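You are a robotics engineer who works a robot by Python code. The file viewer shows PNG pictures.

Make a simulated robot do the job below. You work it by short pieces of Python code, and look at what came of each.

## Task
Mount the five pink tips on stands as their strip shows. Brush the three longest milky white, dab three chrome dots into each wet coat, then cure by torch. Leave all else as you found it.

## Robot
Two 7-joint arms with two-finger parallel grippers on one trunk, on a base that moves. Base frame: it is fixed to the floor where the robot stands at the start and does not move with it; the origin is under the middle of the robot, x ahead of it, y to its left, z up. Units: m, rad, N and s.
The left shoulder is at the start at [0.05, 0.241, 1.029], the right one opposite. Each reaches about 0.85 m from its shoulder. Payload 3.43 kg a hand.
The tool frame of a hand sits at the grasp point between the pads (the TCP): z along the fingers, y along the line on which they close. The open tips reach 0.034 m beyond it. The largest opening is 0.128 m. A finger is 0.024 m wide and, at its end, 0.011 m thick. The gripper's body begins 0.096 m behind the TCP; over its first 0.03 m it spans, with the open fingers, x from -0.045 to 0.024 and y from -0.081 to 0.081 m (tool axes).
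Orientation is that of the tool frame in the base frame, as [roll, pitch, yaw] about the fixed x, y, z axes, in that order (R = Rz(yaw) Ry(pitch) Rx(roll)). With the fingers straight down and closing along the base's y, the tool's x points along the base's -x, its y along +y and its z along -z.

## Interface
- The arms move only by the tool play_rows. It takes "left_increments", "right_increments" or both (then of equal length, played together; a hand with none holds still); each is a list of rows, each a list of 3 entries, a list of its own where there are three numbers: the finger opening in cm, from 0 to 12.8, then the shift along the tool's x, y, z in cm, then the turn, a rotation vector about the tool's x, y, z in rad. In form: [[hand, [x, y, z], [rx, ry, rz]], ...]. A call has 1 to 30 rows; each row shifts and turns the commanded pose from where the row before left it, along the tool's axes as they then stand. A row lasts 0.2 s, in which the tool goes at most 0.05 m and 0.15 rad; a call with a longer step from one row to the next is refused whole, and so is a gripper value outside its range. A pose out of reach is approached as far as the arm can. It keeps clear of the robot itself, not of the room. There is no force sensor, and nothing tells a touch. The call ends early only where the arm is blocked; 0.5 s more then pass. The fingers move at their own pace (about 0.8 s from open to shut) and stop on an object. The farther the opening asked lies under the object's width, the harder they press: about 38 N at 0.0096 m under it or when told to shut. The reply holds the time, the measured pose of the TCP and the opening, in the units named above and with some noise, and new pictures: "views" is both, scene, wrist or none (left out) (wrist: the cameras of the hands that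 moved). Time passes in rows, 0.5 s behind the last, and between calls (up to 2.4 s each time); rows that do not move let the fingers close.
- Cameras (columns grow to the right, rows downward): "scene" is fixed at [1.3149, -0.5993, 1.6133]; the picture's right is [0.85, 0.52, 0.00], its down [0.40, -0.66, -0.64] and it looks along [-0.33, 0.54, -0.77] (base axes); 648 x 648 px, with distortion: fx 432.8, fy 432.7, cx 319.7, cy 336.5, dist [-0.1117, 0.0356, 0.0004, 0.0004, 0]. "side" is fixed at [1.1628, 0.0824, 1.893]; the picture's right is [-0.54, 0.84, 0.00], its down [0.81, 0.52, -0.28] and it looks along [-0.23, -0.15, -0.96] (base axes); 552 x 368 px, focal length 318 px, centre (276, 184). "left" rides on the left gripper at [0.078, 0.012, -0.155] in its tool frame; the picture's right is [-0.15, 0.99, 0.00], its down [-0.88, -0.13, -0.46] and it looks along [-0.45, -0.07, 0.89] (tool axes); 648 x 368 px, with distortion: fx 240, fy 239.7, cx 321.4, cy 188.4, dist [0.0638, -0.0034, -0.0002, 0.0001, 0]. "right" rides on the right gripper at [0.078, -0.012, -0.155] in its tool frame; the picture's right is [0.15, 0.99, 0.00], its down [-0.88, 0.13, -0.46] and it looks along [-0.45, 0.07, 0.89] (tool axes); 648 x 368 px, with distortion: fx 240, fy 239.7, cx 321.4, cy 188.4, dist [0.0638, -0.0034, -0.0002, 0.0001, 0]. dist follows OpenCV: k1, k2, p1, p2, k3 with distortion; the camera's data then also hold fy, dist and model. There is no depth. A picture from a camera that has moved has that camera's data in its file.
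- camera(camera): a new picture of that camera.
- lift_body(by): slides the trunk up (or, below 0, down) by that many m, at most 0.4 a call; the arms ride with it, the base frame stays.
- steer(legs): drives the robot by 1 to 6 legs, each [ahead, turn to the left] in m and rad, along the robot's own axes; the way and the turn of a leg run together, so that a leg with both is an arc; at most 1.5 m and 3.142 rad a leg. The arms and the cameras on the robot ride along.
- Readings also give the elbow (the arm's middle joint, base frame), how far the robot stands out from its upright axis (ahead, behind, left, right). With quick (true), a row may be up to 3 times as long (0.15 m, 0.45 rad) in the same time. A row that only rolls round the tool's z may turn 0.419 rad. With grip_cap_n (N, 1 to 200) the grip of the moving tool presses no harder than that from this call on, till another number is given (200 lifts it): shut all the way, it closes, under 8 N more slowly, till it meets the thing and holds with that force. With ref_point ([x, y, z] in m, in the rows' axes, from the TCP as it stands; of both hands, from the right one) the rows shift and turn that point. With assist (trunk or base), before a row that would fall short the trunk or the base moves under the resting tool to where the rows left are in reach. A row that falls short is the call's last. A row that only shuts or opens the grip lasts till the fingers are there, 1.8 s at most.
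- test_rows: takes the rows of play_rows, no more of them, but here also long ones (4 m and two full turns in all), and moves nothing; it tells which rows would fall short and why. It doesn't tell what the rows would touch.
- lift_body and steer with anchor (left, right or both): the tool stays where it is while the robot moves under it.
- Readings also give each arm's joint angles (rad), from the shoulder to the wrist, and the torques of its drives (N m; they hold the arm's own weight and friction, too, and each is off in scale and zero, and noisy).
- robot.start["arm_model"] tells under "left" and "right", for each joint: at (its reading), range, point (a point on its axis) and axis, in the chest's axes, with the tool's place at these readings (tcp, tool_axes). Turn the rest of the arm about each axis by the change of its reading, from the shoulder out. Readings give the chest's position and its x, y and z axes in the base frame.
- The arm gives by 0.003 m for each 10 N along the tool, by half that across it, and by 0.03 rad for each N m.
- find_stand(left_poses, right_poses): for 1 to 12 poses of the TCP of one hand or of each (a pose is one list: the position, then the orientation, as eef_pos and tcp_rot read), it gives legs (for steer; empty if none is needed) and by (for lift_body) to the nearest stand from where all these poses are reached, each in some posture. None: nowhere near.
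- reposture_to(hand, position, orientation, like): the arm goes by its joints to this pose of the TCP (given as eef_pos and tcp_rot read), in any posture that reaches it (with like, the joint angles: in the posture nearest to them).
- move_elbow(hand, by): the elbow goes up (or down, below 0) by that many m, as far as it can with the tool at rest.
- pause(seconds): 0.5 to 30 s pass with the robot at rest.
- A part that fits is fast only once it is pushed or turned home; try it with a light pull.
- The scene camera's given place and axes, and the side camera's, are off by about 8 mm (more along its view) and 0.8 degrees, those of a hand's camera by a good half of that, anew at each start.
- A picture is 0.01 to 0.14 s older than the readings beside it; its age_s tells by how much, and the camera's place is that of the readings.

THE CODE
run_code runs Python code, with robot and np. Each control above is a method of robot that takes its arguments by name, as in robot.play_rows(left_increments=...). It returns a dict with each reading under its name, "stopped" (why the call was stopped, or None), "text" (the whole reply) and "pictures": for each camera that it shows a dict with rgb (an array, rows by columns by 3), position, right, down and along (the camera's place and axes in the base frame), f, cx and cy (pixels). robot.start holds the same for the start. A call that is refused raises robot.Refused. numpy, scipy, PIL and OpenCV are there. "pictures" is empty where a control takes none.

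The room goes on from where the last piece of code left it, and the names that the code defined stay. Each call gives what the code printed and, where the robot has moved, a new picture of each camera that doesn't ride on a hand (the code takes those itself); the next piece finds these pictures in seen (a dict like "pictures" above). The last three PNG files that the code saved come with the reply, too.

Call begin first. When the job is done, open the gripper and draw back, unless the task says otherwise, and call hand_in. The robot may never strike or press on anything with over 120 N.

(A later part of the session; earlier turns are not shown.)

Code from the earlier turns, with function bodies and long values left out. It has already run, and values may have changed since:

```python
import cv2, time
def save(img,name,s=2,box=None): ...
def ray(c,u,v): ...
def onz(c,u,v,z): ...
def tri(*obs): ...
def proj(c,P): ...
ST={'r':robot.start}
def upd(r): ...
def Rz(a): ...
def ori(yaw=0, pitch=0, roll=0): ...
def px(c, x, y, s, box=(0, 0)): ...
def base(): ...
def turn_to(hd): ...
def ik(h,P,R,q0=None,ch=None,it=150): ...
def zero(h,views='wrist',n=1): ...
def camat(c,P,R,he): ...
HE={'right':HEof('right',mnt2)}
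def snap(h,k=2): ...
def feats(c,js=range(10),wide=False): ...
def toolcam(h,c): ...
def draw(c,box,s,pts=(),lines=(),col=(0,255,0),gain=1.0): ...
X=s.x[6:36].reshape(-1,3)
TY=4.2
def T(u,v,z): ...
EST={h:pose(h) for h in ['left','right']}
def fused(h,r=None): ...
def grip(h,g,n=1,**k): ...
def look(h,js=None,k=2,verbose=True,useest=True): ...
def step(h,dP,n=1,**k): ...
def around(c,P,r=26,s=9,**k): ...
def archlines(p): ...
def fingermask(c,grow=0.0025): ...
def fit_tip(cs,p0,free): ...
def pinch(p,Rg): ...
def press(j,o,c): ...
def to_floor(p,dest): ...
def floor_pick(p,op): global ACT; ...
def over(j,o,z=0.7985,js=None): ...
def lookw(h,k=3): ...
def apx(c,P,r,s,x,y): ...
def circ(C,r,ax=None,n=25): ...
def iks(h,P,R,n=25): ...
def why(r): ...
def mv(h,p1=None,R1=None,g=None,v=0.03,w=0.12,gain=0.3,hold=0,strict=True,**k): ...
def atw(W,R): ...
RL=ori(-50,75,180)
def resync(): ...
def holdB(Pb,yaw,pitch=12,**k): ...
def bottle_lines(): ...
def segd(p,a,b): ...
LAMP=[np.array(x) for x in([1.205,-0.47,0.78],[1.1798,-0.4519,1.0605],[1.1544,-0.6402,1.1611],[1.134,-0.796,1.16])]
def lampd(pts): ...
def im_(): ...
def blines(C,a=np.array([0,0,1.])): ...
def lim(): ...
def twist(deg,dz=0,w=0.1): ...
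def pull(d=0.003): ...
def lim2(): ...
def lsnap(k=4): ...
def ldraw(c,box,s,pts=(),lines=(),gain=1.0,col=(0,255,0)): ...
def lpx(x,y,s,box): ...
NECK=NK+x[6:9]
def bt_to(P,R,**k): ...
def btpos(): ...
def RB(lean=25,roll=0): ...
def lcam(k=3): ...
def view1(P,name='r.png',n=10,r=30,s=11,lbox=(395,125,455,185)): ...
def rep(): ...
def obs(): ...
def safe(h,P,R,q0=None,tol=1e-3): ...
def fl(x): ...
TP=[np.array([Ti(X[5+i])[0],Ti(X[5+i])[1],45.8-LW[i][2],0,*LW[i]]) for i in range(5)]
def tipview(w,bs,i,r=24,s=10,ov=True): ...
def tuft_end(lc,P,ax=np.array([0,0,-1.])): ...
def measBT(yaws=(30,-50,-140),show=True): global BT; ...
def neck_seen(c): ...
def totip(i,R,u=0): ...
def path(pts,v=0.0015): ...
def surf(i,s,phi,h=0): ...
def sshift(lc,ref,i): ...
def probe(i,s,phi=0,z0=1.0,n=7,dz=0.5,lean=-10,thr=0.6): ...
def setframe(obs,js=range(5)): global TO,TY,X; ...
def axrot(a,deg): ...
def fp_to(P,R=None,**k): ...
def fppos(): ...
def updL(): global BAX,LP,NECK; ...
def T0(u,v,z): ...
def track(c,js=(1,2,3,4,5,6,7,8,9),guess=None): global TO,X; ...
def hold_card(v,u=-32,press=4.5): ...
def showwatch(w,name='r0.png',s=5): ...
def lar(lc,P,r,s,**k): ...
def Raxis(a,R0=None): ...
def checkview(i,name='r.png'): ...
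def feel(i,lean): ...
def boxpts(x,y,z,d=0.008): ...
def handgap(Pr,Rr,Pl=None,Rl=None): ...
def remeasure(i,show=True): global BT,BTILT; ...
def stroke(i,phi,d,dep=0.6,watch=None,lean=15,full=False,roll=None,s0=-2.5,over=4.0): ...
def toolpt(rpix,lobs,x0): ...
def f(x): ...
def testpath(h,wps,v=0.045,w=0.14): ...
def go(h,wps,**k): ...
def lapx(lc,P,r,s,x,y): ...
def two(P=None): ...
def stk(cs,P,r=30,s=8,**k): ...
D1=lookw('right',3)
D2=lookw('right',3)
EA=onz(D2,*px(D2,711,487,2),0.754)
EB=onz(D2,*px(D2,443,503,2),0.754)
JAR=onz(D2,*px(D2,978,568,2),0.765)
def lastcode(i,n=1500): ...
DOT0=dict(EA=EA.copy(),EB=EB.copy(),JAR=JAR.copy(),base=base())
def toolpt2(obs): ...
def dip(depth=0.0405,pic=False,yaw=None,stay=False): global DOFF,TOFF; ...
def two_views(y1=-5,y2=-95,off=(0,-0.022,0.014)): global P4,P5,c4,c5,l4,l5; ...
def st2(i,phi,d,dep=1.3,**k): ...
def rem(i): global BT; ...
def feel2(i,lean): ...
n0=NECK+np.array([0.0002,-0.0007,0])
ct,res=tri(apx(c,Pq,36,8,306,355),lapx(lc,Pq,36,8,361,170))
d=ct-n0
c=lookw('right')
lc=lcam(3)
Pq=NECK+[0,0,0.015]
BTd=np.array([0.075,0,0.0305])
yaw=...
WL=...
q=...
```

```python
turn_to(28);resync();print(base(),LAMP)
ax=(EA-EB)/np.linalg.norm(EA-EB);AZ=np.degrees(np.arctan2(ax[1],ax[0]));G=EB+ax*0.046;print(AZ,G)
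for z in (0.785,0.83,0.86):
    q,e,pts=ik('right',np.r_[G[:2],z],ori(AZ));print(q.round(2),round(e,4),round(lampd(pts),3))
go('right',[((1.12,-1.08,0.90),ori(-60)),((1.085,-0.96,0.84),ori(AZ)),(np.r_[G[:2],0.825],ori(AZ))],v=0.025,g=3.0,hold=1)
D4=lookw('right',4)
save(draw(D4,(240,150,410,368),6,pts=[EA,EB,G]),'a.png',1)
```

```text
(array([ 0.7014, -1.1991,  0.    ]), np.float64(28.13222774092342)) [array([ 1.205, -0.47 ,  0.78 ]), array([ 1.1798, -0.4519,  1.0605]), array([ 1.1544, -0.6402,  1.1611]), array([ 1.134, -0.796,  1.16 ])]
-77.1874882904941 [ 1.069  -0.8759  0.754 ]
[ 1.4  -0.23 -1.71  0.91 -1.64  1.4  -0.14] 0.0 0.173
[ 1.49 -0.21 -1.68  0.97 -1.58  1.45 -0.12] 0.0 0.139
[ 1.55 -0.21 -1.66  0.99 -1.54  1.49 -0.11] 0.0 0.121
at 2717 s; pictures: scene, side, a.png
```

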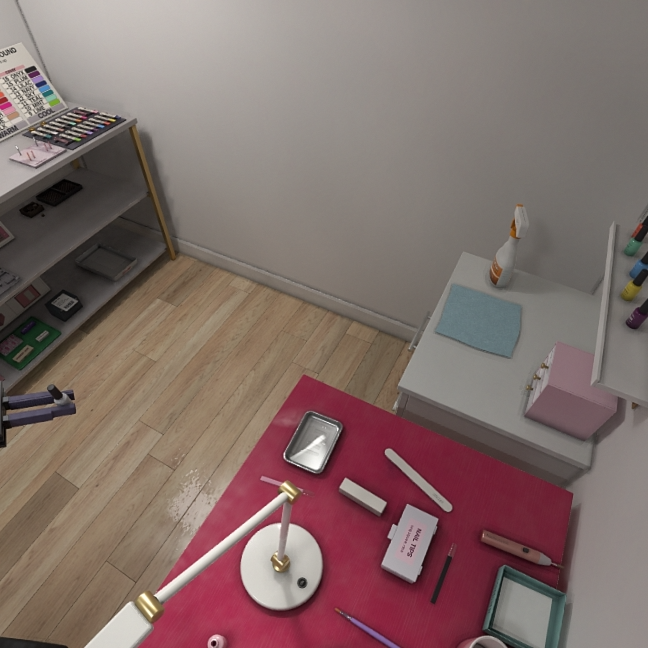

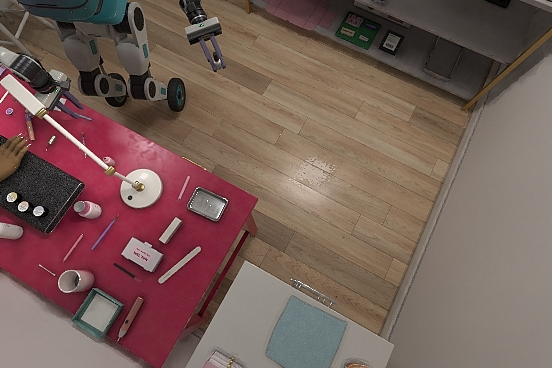

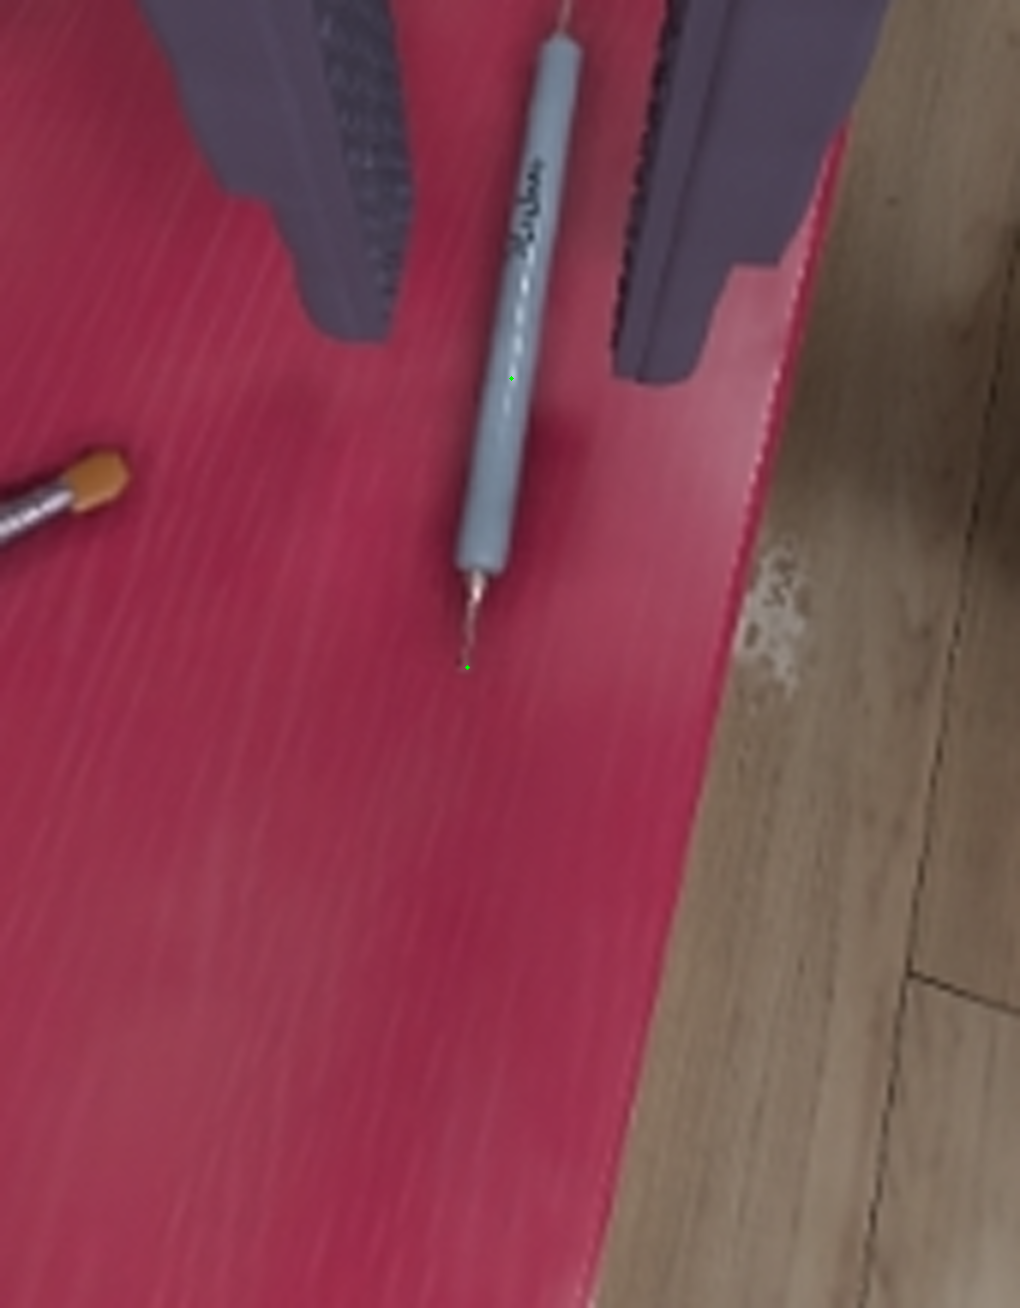

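```python
RDp=ori(AZ)
mv('right',np.r_[G[:2],0.797],RDp,v=0.008,g=2.4,hold=1);c=lookw('right',2)
mv('right',np.r_[G[:2],0.788],RDp,v=0.003,hold=1,gain=0)
for z in (0.7865,0.7852,0.784):
    step('right',[0,0,z-EST['right'][0][2]]);r=zero('right','none',2);print(z,fused('right')[0].round(4),r['right_joint torques'])
c=snap('right',3);D5=camat(c,*fused('right'),HE['right'])
save(draw(D5,(270,150,380,300),7,pts=[EA,EB,G]),'a.png',1)
```

```text
0.7865 [ 1.0696 -0.8742  0.7874] [13.63, -1.15, 5.01, 0.57, 0.07, -0.07, 0.05]
0.7852 [ 1.0698 -0.875   0.7849] [13.4, -1.16, 5.1, 0.57, 0.08, -0.03, 0.05]
0.784 [ 1.069  -0.8742  0.7842] [13.37, -1.18, 4.85, 0.51, 0.15, -0.1, 0.07]
at 2723 s; pictures: scene, side, a.png
```

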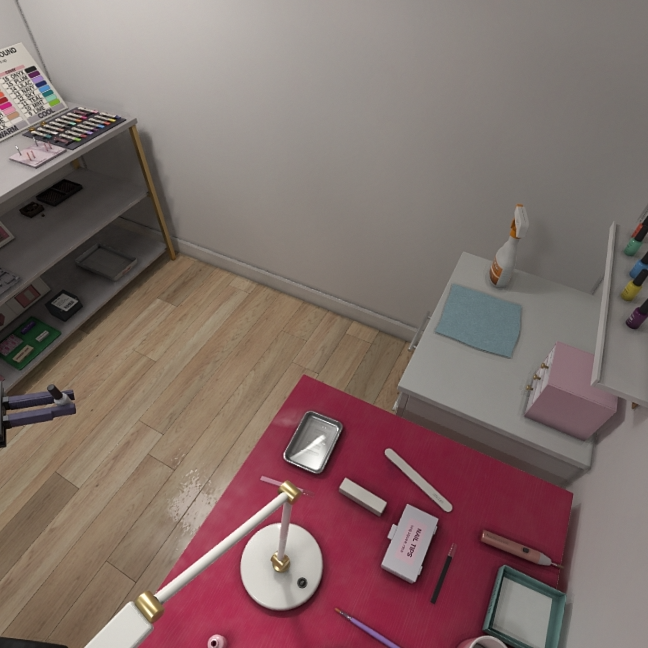

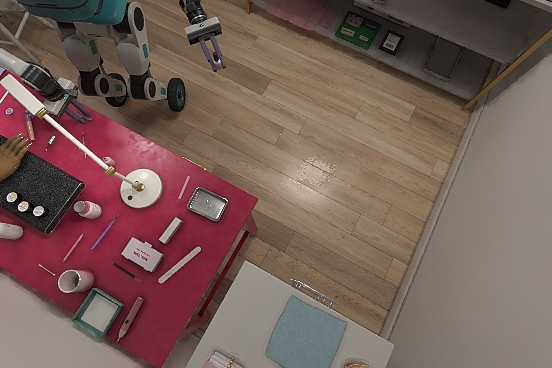

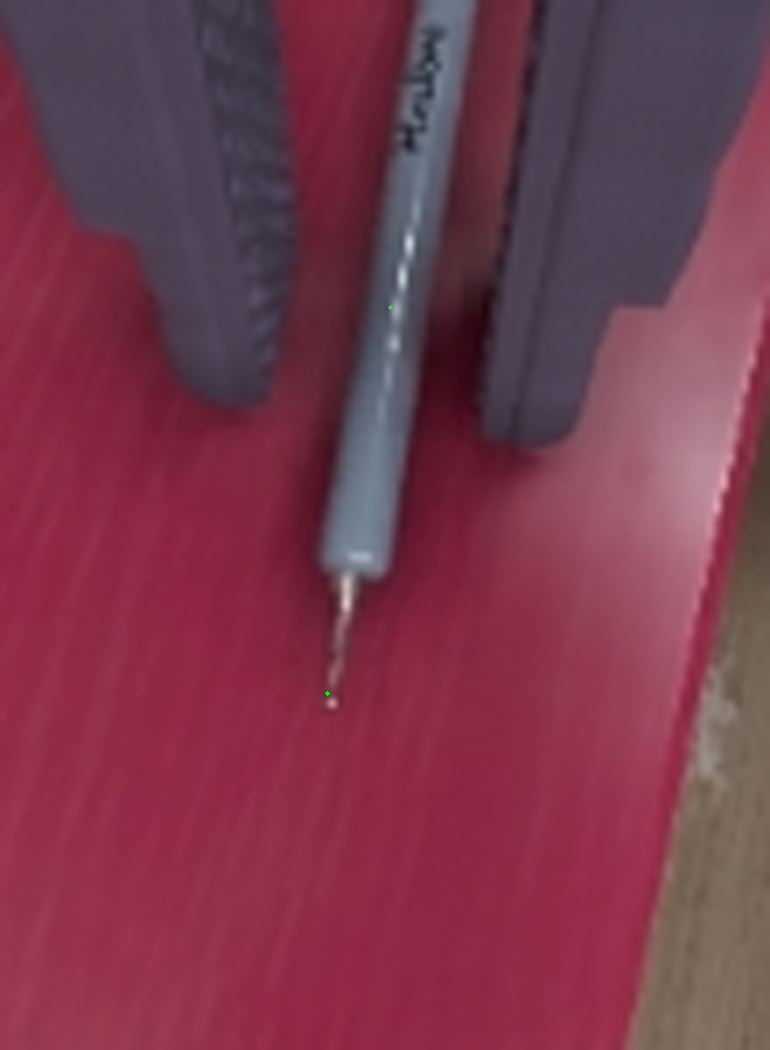

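```python
grip('right',1.2,2);print(grip('right',0,3,grip_cap_n=36))
PDp=fused('right')[0];print(PDp);DOT0['P']=PDp.copy();DOT0['R']=RDp.copy();DOT0['base2']=base()
ca=snap('right',3)
step('right',[0,0,0.012],3);step('right',[0,0,0.025],2);cb=snap('right',4);print(cb['op'])
ta,tb=toolcam('right',ca),toolcam('right',cb)
BT=np.array([0.0465,0,0.030])
save(np.hstack([draw(t,(285,170,365,280),8,pts=[BT]) for t in (ta,tb)]),'a.png',1)
```

```text
0.0069
[ 1.069  -0.8743  0.7842]
0.0069
at 2728 s; pictures: scene, side, a.png
```

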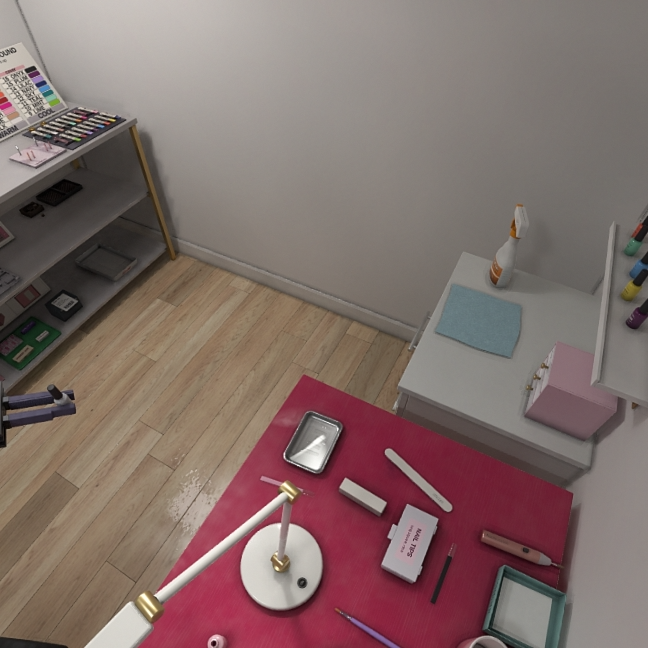

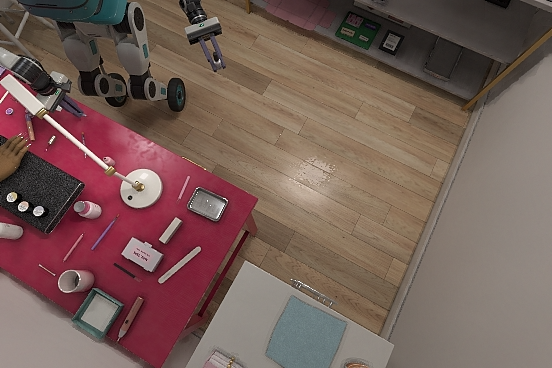

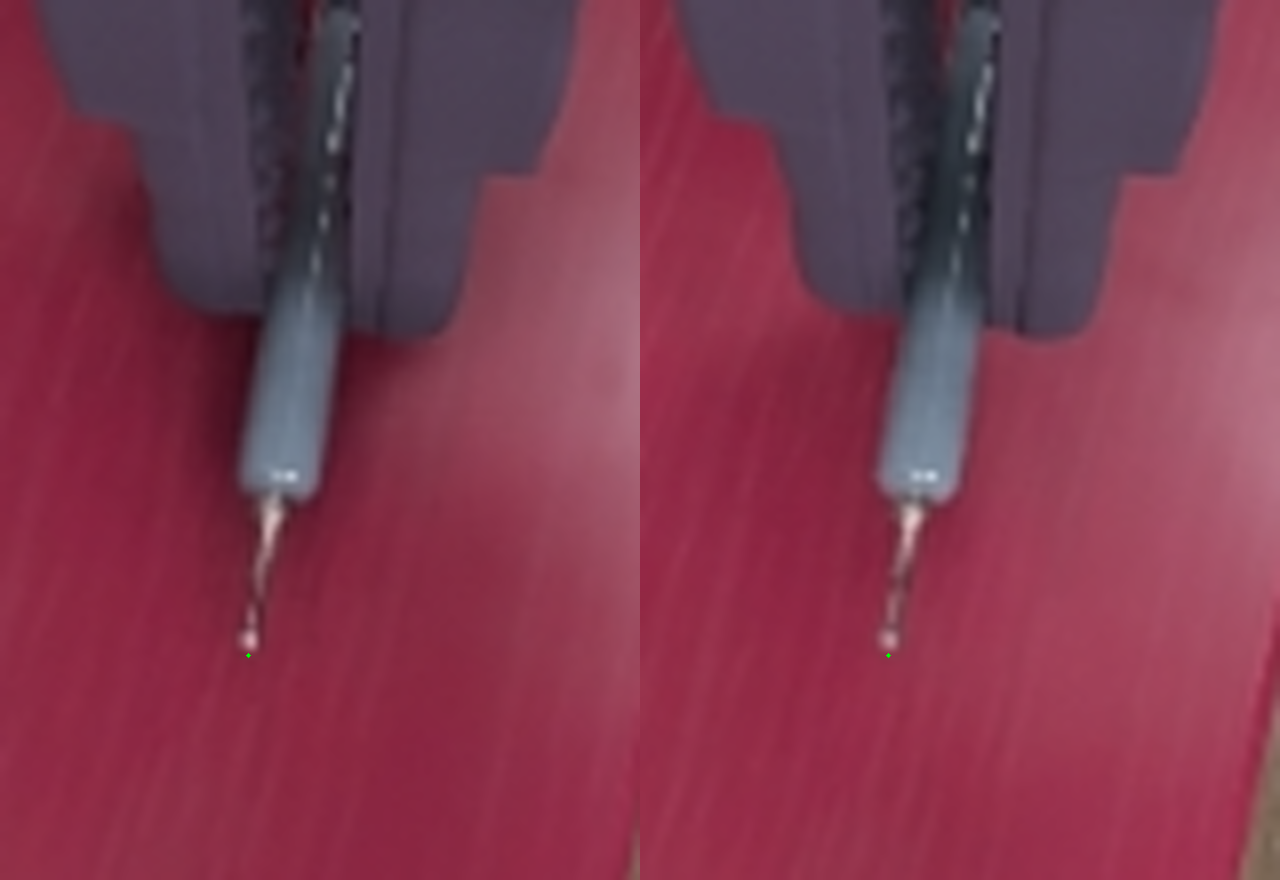

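```python
o,d=ray(tb,*px(cb,248,640,8,(285,170)));BT=o+d*(0.030-o[2])/d[2];print(BT);BALLREF=cb
go('right',[((1.085,-0.97,0.85),ori(AZ)),((1.12,-1.06,0.93),ori(-30)),((1.13,-1.07,0.93),ori(35))],v=0.025)
turn_to(2.8);upd(robot.steer(legs=[[-0.06,0]]));resync();print(base())
RJ=ori(30,50);RN=ori(20,50)
q=np.array(ST['r']['right_joint angles'])
for name,tgt,R in [('jar+',JAR+[0,0,0.06],RJ),('jar',JAR,RJ),('tip1+',surf(0,0,0,30),RN),('tip1',surf(0,0,0),RN),('tip3',surf(2,-9,0),RN),('tip3+',surf(2,-9,0,30),RN)]:
    q,e,pts=ik('right',tgt-R@BT,R,q);print(name,q.round(2),round(e,4))
go('right',[(np.array([1.12,-1.16,0.93]),ori(20,25)),(JAR+[0,0,0.06]-RJ@BT,RJ),(JAR+[0,0,0.02]-RJ@BT,RJ)],v=0.02,w=0.1,hold=1)
J1=lookw('right',4);print(J1['q'])
save(np.ascontiguousarray(J1['rgb'][::-1,::-1]),'b.png',2)
save(around(J1,JAR+[0,0,0.005],36,12,pts=[btpos(),JAR]),'a.png',1)
```

```text
[0.0452 0.0002 0.03  ]
(array([ 0.6416, -1.1992,  0.    ]), np.float64(3.1512678732195276))
jar+ [ 1.47  0.07 -1.83  1.96 -2.66  1.35 -1.48] 0.0
jar [ 1.36  0.05 -1.94  1.88 -2.8   1.29 -1.43] 0.0
tip1+ [ 1.67  1.   -2.08  2.28 -2.78  0.93 -1.63] 0.0
tip1 [ 1.17  1.04 -1.62  2.24 -2.83  0.98 -1.85] 0.0
tip3 [ 1.17  1.24 -1.64  2.25 -2.8   0.79 -1.93] 0.0
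tip3+ [ 1.25  1.27 -1.62  2.29 -2.68  0.83 -1.99] 0.0
[ 1.395  0.061 -1.897  1.908 -2.759  1.314 -1.459]
at 2742 s; pictures: scene, side, b.png, a.png
```

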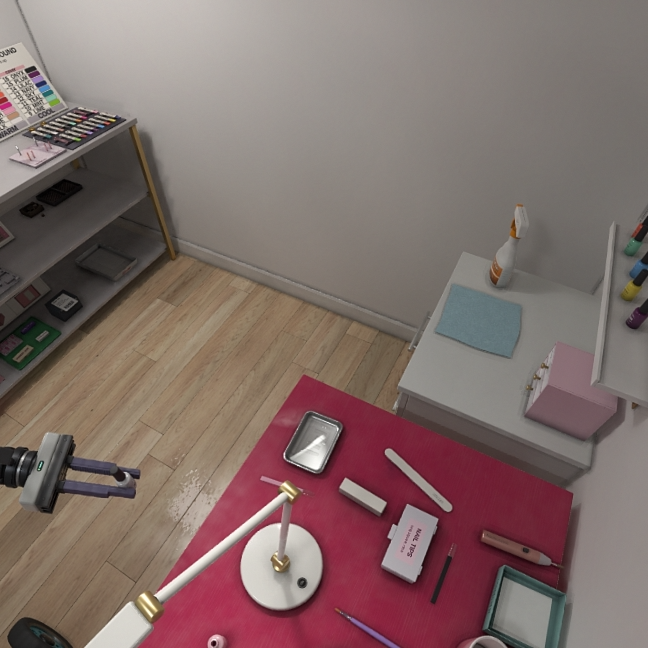

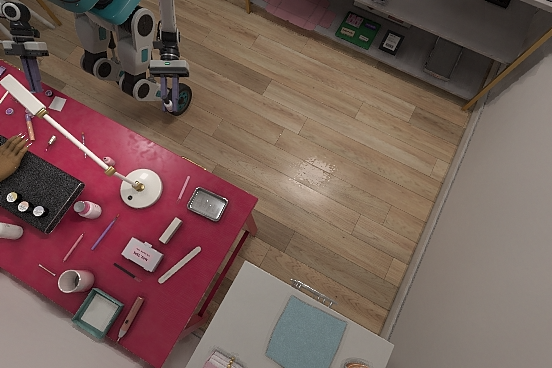

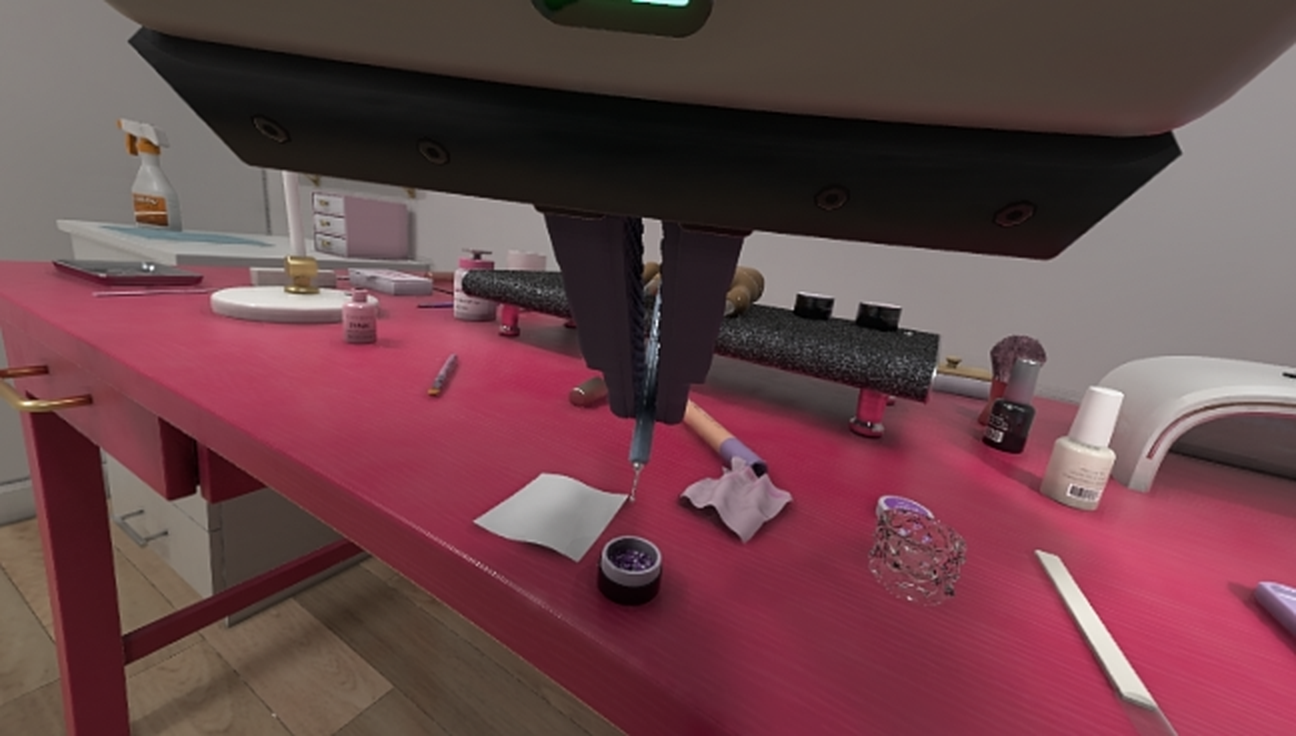

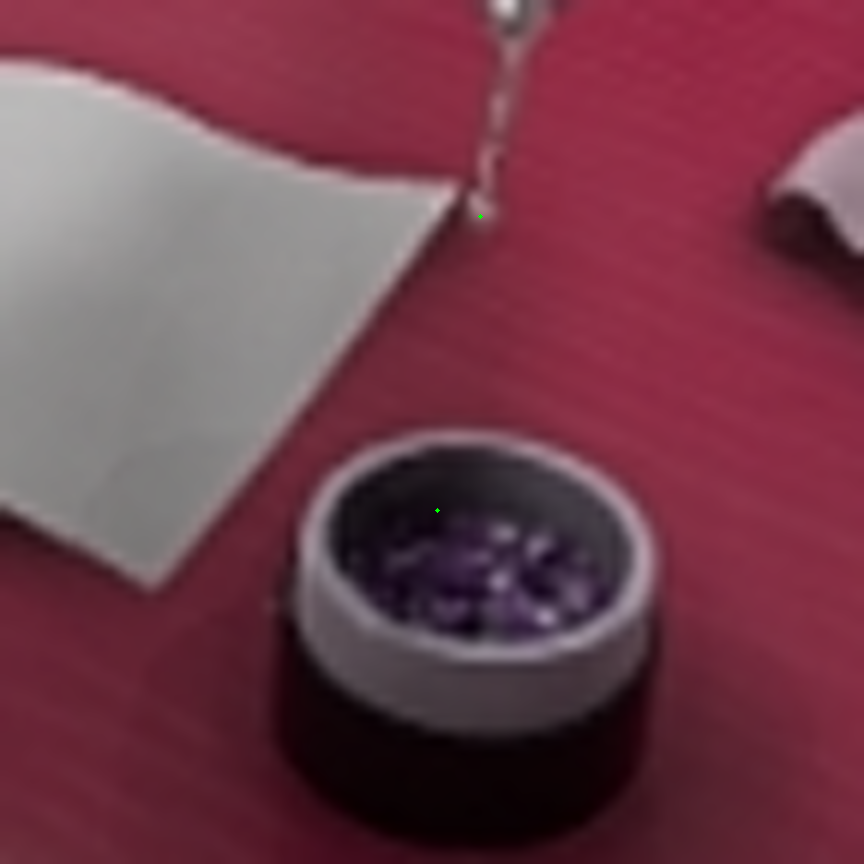

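```python
oj=apx(J1,JAR+[0,0,0.005],36,12,477,545)
print(tri(apx(D1,JAR,20,12,276,238),apx(D2,JAR,20,12,273,248)))
RIM,res=tri(oj,apx(D1,JAR,20,12,276,238));print(RIM,res)
# jar's foot: front bottom edge on the table
foot=onz(*apx(J1,JAR+[0,0,0.005],36,12,470,846),0.75);print(foot)
def circ(C,r,n=48): a=np.linspace(0,2*np.pi,n+1);return [np.array(C)+r*np.array([np.cos(t),np.sin(t),0]) for t in a]
ims=[]
for z in (0.765,0.7675):
    C=onz(*oj,z);ims.append(around(J1,JAR+[0,0,0.002],30,10,lines=[circ(C,0.0122),circ(np.r_[C[:2],0.75],0.0135),circ(C-[0,0,0.006],0.0105)]));print(C)
save(np.hstack(ims),'a.png',1)
```

```text
(array([ 1.0662, -1.0659,  0.7636]), [0.0001, 0.0001])
[ 1.0664 -1.066   0.7628] [0.0, 0.0]
[ 1.0584 -1.0735  0.75  ]
[ 1.0639 -1.0677  0.765 ]
[ 1.0609 -1.0696  0.7675]
at 2742 s; pictures: a.png
```

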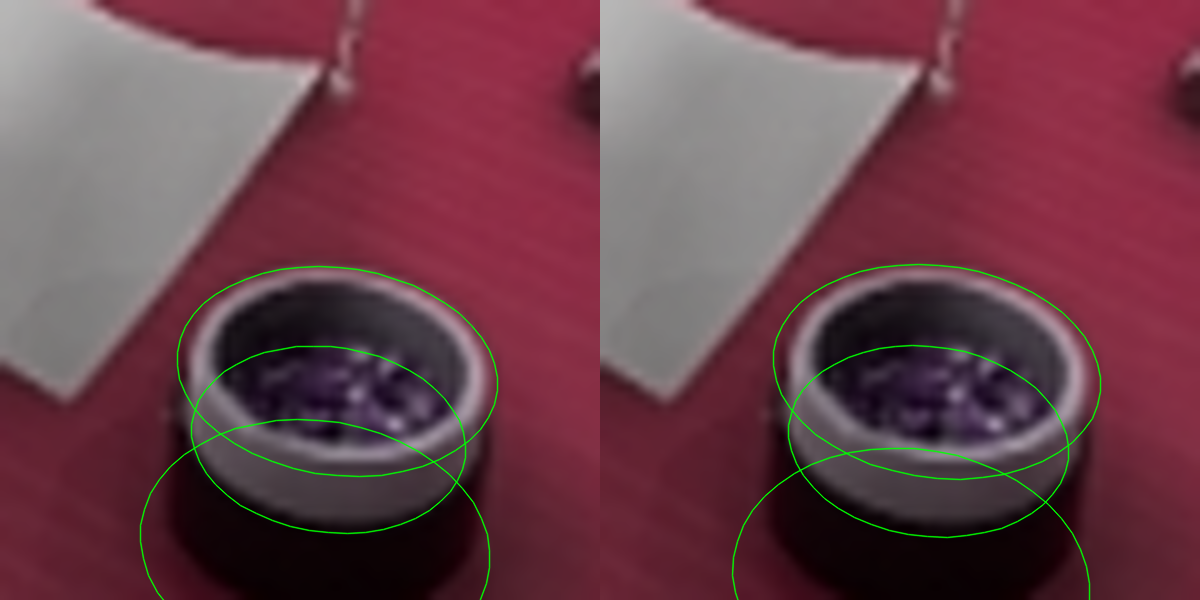

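```python
RIM=np.array([1.0664,-1.066,0.763]);JD=RIM+Rz(30)@np.array([-0.002,0,0])
def tview(c,r=26,s=7,**k):
    t=toolcam('right',c);return around(t,BT+[0.003,0,0],r,s,**k)
bt_to(JD+[0,0,0.005],RJ,v=0.005,hold=1);c=lookw('right',2);ims=[tview(c)]
for z in (0.763,0.7605,0.759,0.7578,0.7566,0.7554):
    path([np.r_[JD[:2],z]],0.002);c=snap('right',2);P,R=fused('right');zz=(P+R@BT)[2];print(z,(P+R@BT).round(4),c['tq'][:4]);ims.append(tview(c))
    if zz-z>0.0016: break
path([JD+[0,0,0.012]],0.003);c=snap('right',5);ims.append(tview(c));LOAD1=c
while len(ims)<8: ims.append(ims[-1]*0)
save(np.vstack([np.hstack(ims[:4]),np.hstack(ims[4:])]),'a.png',1)
save(np.hstack([tview(x,12,24) for x in (J1,LOAD1)]),'b.png',1)
```

```text
0.763 [ 1.0649 -1.0684  0.7623] [11.1  -1.04  6.6   1.51]
0.7605 [ 1.0637 -1.0675  0.7602] [11.03 -0.52  6.01  1.61]
0.759 [ 1.0645 -1.0673  0.758 ] [11.   -0.73  6.26  1.55]
0.7578 [ 1.0641 -1.0673  0.7568] [10.73 -0.8   6.25  1.41]
0.7566 [ 1.0655 -1.0667  0.7566] [10.02 -0.66  5.49  1.8 ]
0.7554 [ 1.0652 -1.0659  0.7561] [ 9.45 -0.73  4.51  1.49]
at 2753 s; pictures: scene, side, a.png, b.png
```

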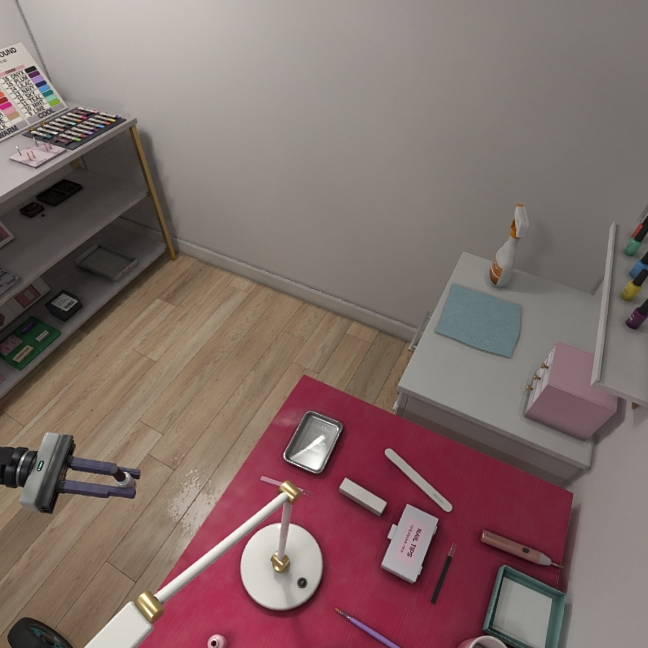

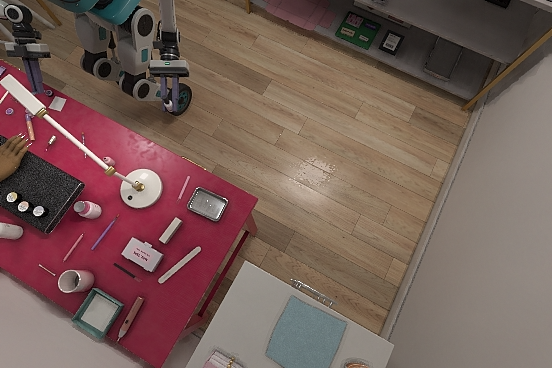

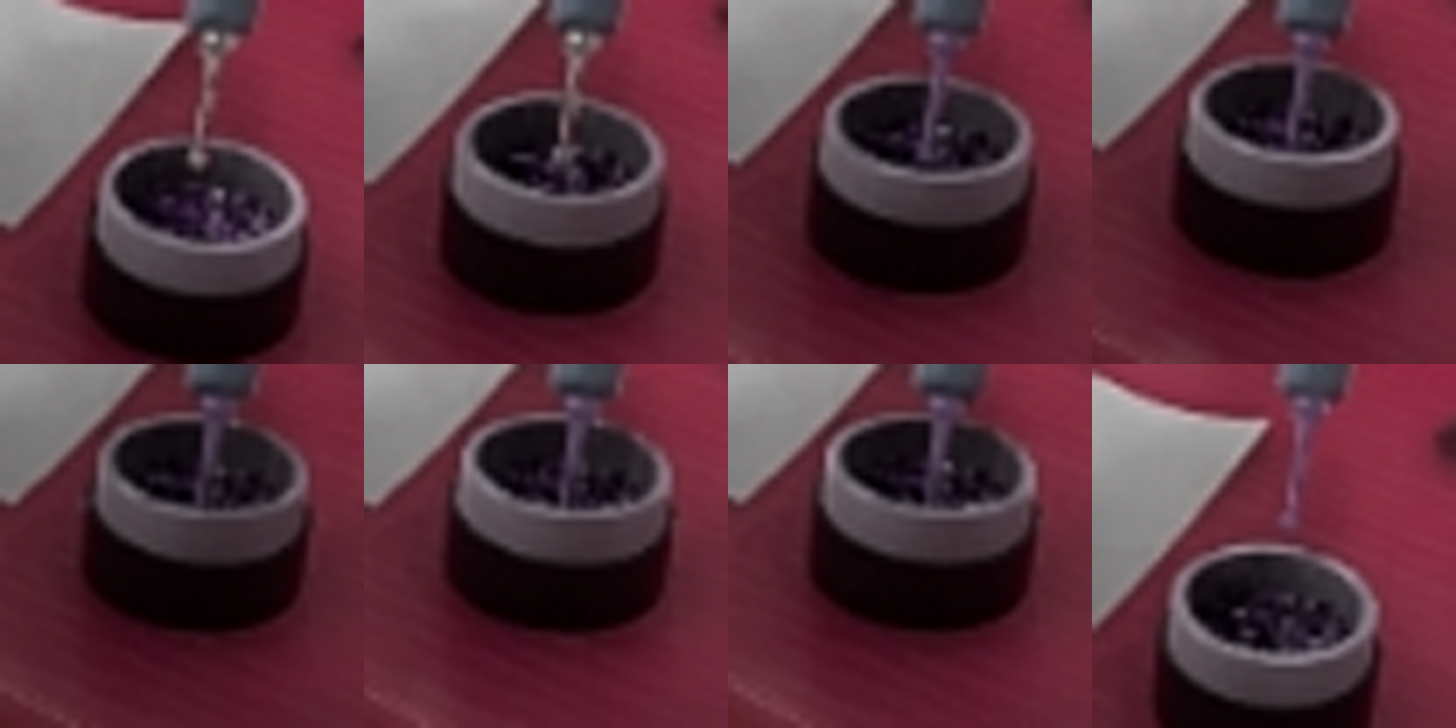

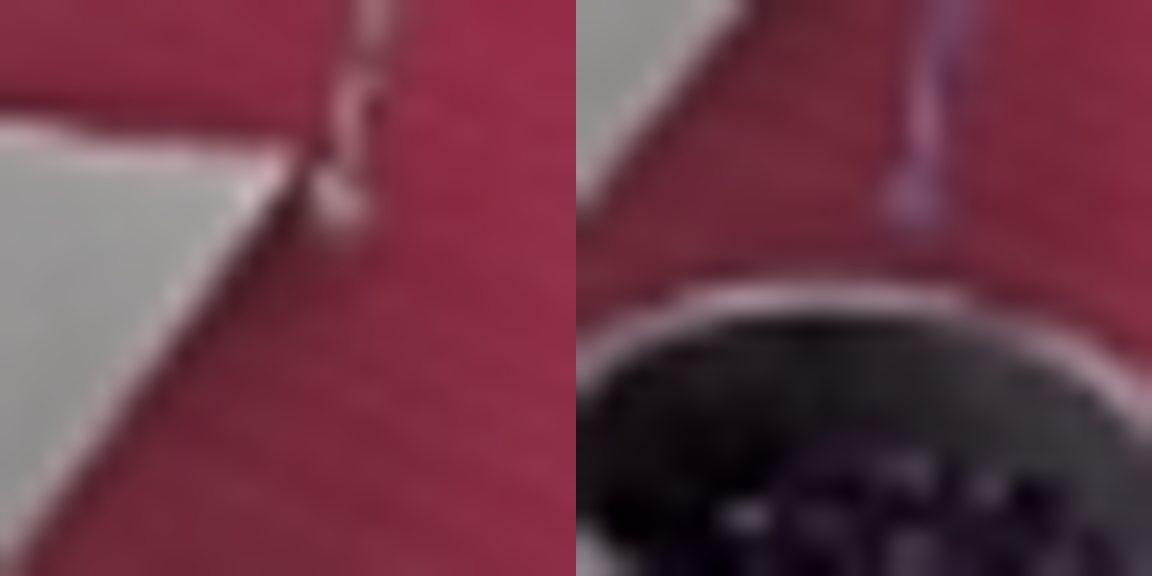

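```python
ZC=[0.7955,0.7952,0.7947,0.795,0.795]
go('right',[(JD+[0,0,0.065]-RJ@BT,RJ),(surf(0,0,0,35)-RN@BT,RN),(surf(0,0,0,12)-RN@BT,RN)],v=0.025,hold=1)
c=lookw('right',4);N1=c;print(c['q'])
Ls=[]
for k in range(3): Ls+=archlines(TP[k])[:2]
save(np.hstack([around(c,surf(1,-8,0),75,5),around(c,surf(1,-8,0),75,5,pts=list(X)+[btpos()],lines=Ls)]),'a.png',1)
print([(j,np.round(uv,1),np.round(np.array(uv)-proj(c,X[j]),1)) for j,uv,a in feats(c,range(10))])
```

```text
[ 1.534  1.011 -1.995  2.264 -2.834  0.939 -1.651]
[(0, array([354.9,  34.5]), array([ 0.8, -0.2])), (6, array([296. ,  89.4]), array([0.5, 0.2])), (7, array([253.4,  75.8]), array([0.1, 0.1]))]
at 2759 s; pictures: scene, side, a.png
```

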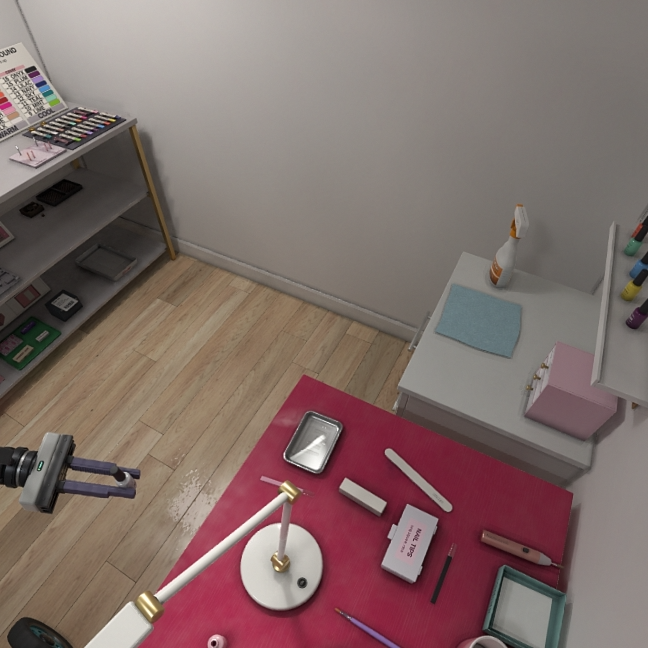

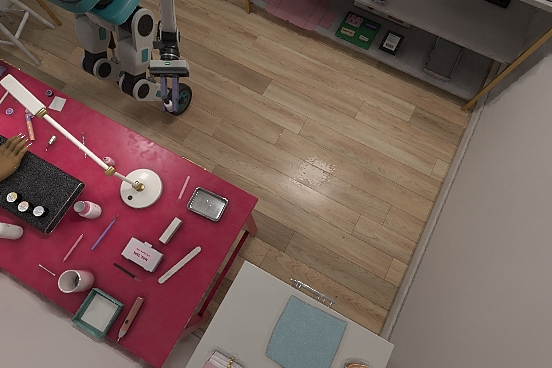

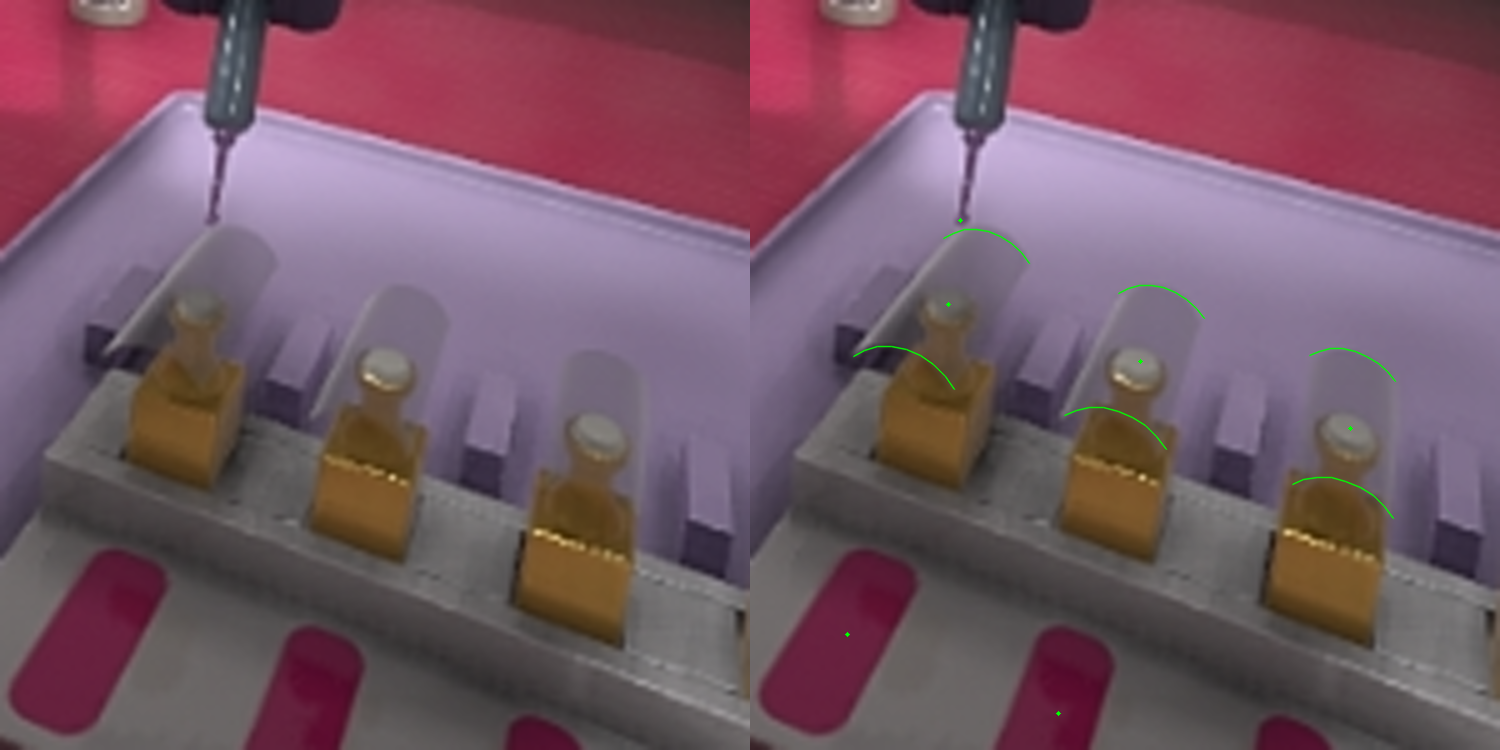

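```python
RN=ori(30,50)
def imshift(ca,cb,P,r=22):
    u,v=proj(ca,P);u=int(np.clip(u,r,647-r));v=int(np.clip(v,r,367-r))
    f=lambda c:cv2.GaussianBlur(c['rgb'][v-r:v+r,u-r:u+r].astype(np.float32).sum(2),(0,0),0.8)
    a,b=f(ca),f(cb);W=np.eye(2,3,dtype=np.float32)
    try: _,W=cv2.findTransformECC(a,b,W,cv2.MOTION_TRANSLATION,(3,100,1e-6),None,1)
    except Exception: return np.array([np.nan,np.nan])
    return W[:,2].copy()
def dab(i,s,hs=(2.0,1.2,0.5,-0.2,-0.9,-1.5),show=True):
    tgt=surf(i,s,0)
    bt_to(tgt+[0,0,0.005],RN,v=0.008,hold=1);c0=look('right',list(range(10)),k=2,verbose=False);pre=c0
    ref=T(-12,TP[i][1]-15,0.764);ims=[tview(c0)];prev=c0;out=[]
    path([tgt+[0,0,0.0035]],0.002);prev=camat(snap('right',1),*fused('right'),HE['right']);tot=0
    for h in hs:
        path([tgt+[0,0,h/1000]],0.002);c=camat(snap('right',1),*fused('right'),HE['right']);sh=imshift(prev,c,ref);tot+=sh[1];prev=c
        P,R=fused('right');out.append((h,round(float(((P+R@BT)[2]-tgt[2])*1000),1),round(float(tot),2),float(c['tq'][0]),float(c['tq'][2])));ims.append(tview(c))
    path([tgt+[0,0,0.004],tgt+[0,0,0.010]],0.003);c=lookw('right',4);ims.append(tview(c))
    print('dab',i,s,c0['nf'],out)
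    if show:
        while len(ims)<8: ims.append(ims[-1]*0)
        save(np.vstack([np.hstack(ims[:4]),np.hstack(ims[4:8])]),'a.png',1)
        save(np.hstack([around(x,surf(i,0,0),26,12,gain=1.2) for x in (pre,c)]),'b.png',1)
    return c
c=dab(0,8)
```

```text
dab 0 8 [0, 8] [(2.0, 1.1, 2.36, 9.89, 6.21), (1.2, 1.1, 2.16, 9.2, 6.03), (0.5, 0.8, 3.18, 8.31, 5.04), (-0.2, 0.7, 3.31, 8.37, 4.93), (-0.9, 0.4, 3.18, 7.6, 4.33), (-1.5, 0.3, 3.02, 7.65, 4.06)]
at 2770 s; pictures: scene, side, a.png, b.png
```

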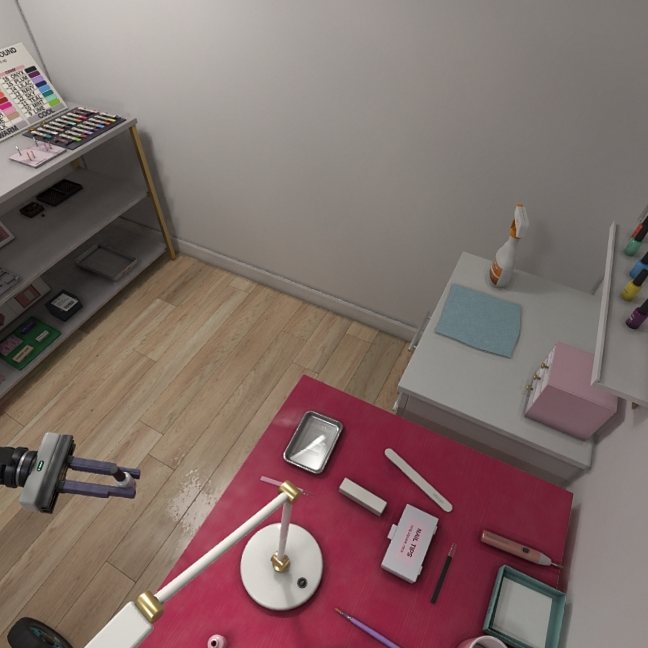

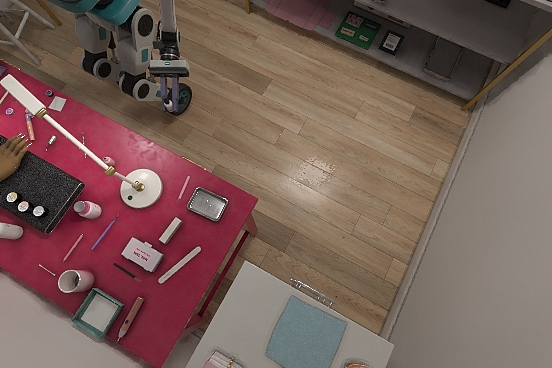

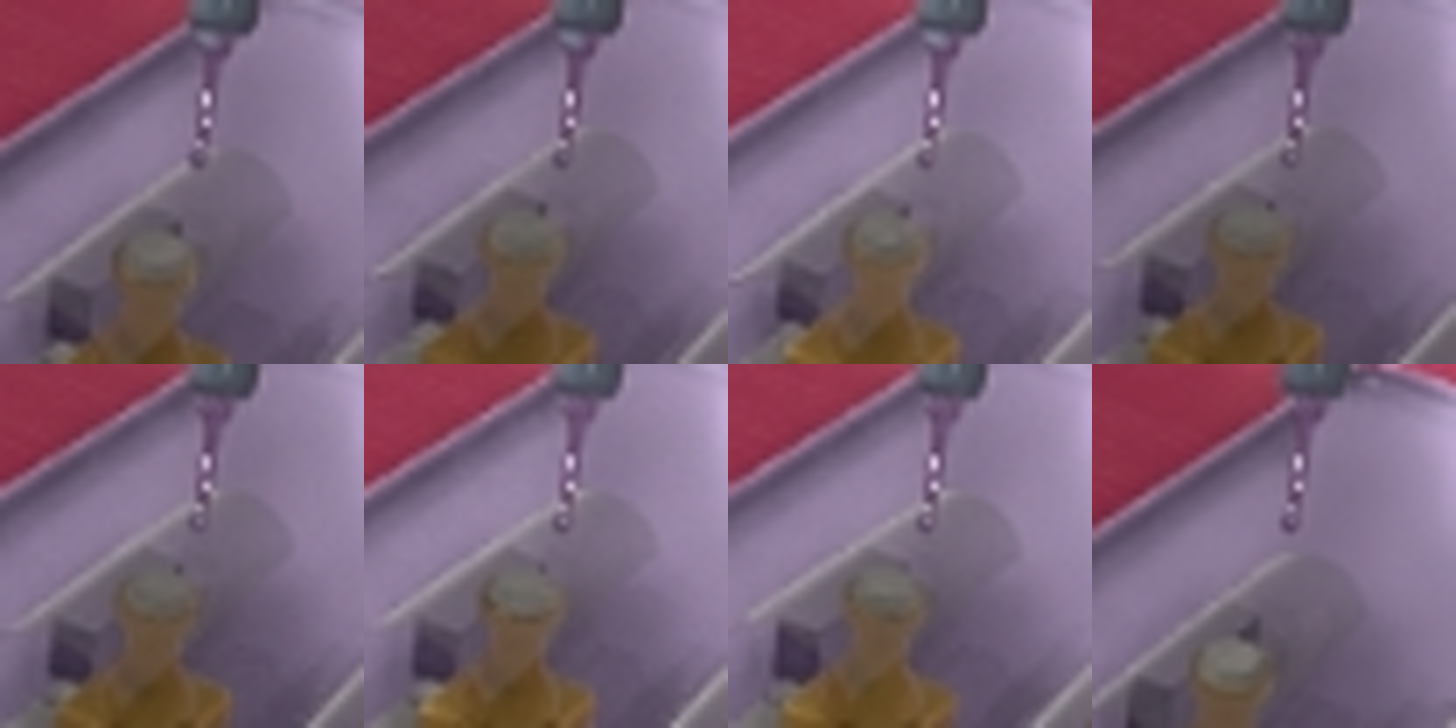

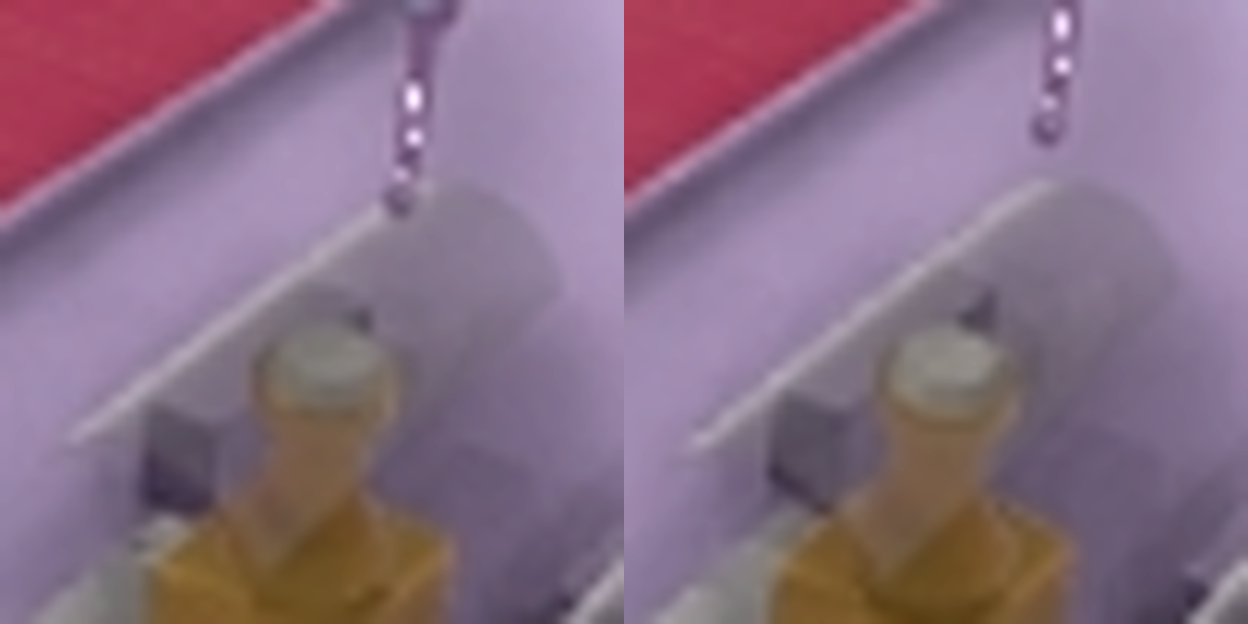

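```python
def reload(show=False):
    P=btpos()
    wps=[(np.r_[P[:2],0.825]-EST['right'][1]@BT,EST['right'][1]),(JD+[0,0,0.06]-RJ@BT,RJ),(JD+[0,0,0.008]-RJ@BT,RJ)]
    for Pq,R in wps[:2]: mv('right',Pq,R,v=0.03)
    mv('right',*wps[2],v=0.015,hold=1);c0=lookw('right',2)
    path([np.r_[JD[:2],0.760]],0.004);path([np.r_[JD[:2],0.7572]],0.0015);c1=snap('right',1);z=(fused('right')[0]+RJ@BT)[2]
    path([JD+[0,0,0.010]],0.004);c2=snap('right',2)
    RL[:]=[tview(c0,26,5),tview(c1,26,5),tview(c2,26,5)];print('reload z %.4f'%z,c0['tq'][[0,2]],c1['tq'][[0,2]])
    mv('right',JD+[0,0,0.06]-RJ@BT,RJ,v=0.025)
RL=[]
def dab2(i,s,h=-0.4):
    tgt=surf(i,s,0)
    bt_to(np.r_[tgt[:2],0.826],RN,v=0.03)
    bt_to(tgt+[0,0,0.005],RN,v=0.008,hold=1);c0=look('right',list(range(10)),k=2,verbose=False)
    path([tgt+[0,0,0.003]],0.002);ca=camat(snap('right',1),*fused('right'),HE['right'])
    path([tgt+[0,0,h/1000]],0.0012);cb=camat(snap('right',1),*fused('right'),HE['right']);P,R=fused('right')
    sh=imshift(ca,cb,T(-12,TP[i][1]-15,0.764))
    path([tgt+[0,0,0.004],tgt+[0,0,0.010]],0.003);c=lookw('right',4)
    print('dab',i,s,c0['nf'],'at',(Rz(-TY)@(P+R@BT-tgt)*1000).round(1),'shift',sh.round(2),'tq',ca['tq'][[0,2]],cb['tq'][[0,2]])
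    return np.hstack([tview(x,26,5) for x in (ca,cb,c)]),c0,c
reload();im,c0,c1=dab2(0,0)
save(np.vstack([np.hstack(RL),im]),'a.png',1.6)
save(np.hstack([around(x,surf(0,0,0),26,12,gain=1.3) for x in (c0,c1)]),'b.png',1)
```

```text
reload z 0.7576 [10.78  6.37] [11.02  6.53]
dab 0 0 [0, 6, 8] at [ 0.6 -1.2  1.6] shift [1.07 3.15] tq [9.28 6.05] [8.35 5.01]
at 2791 s; pictures: scene, side, a.png, b.png
```

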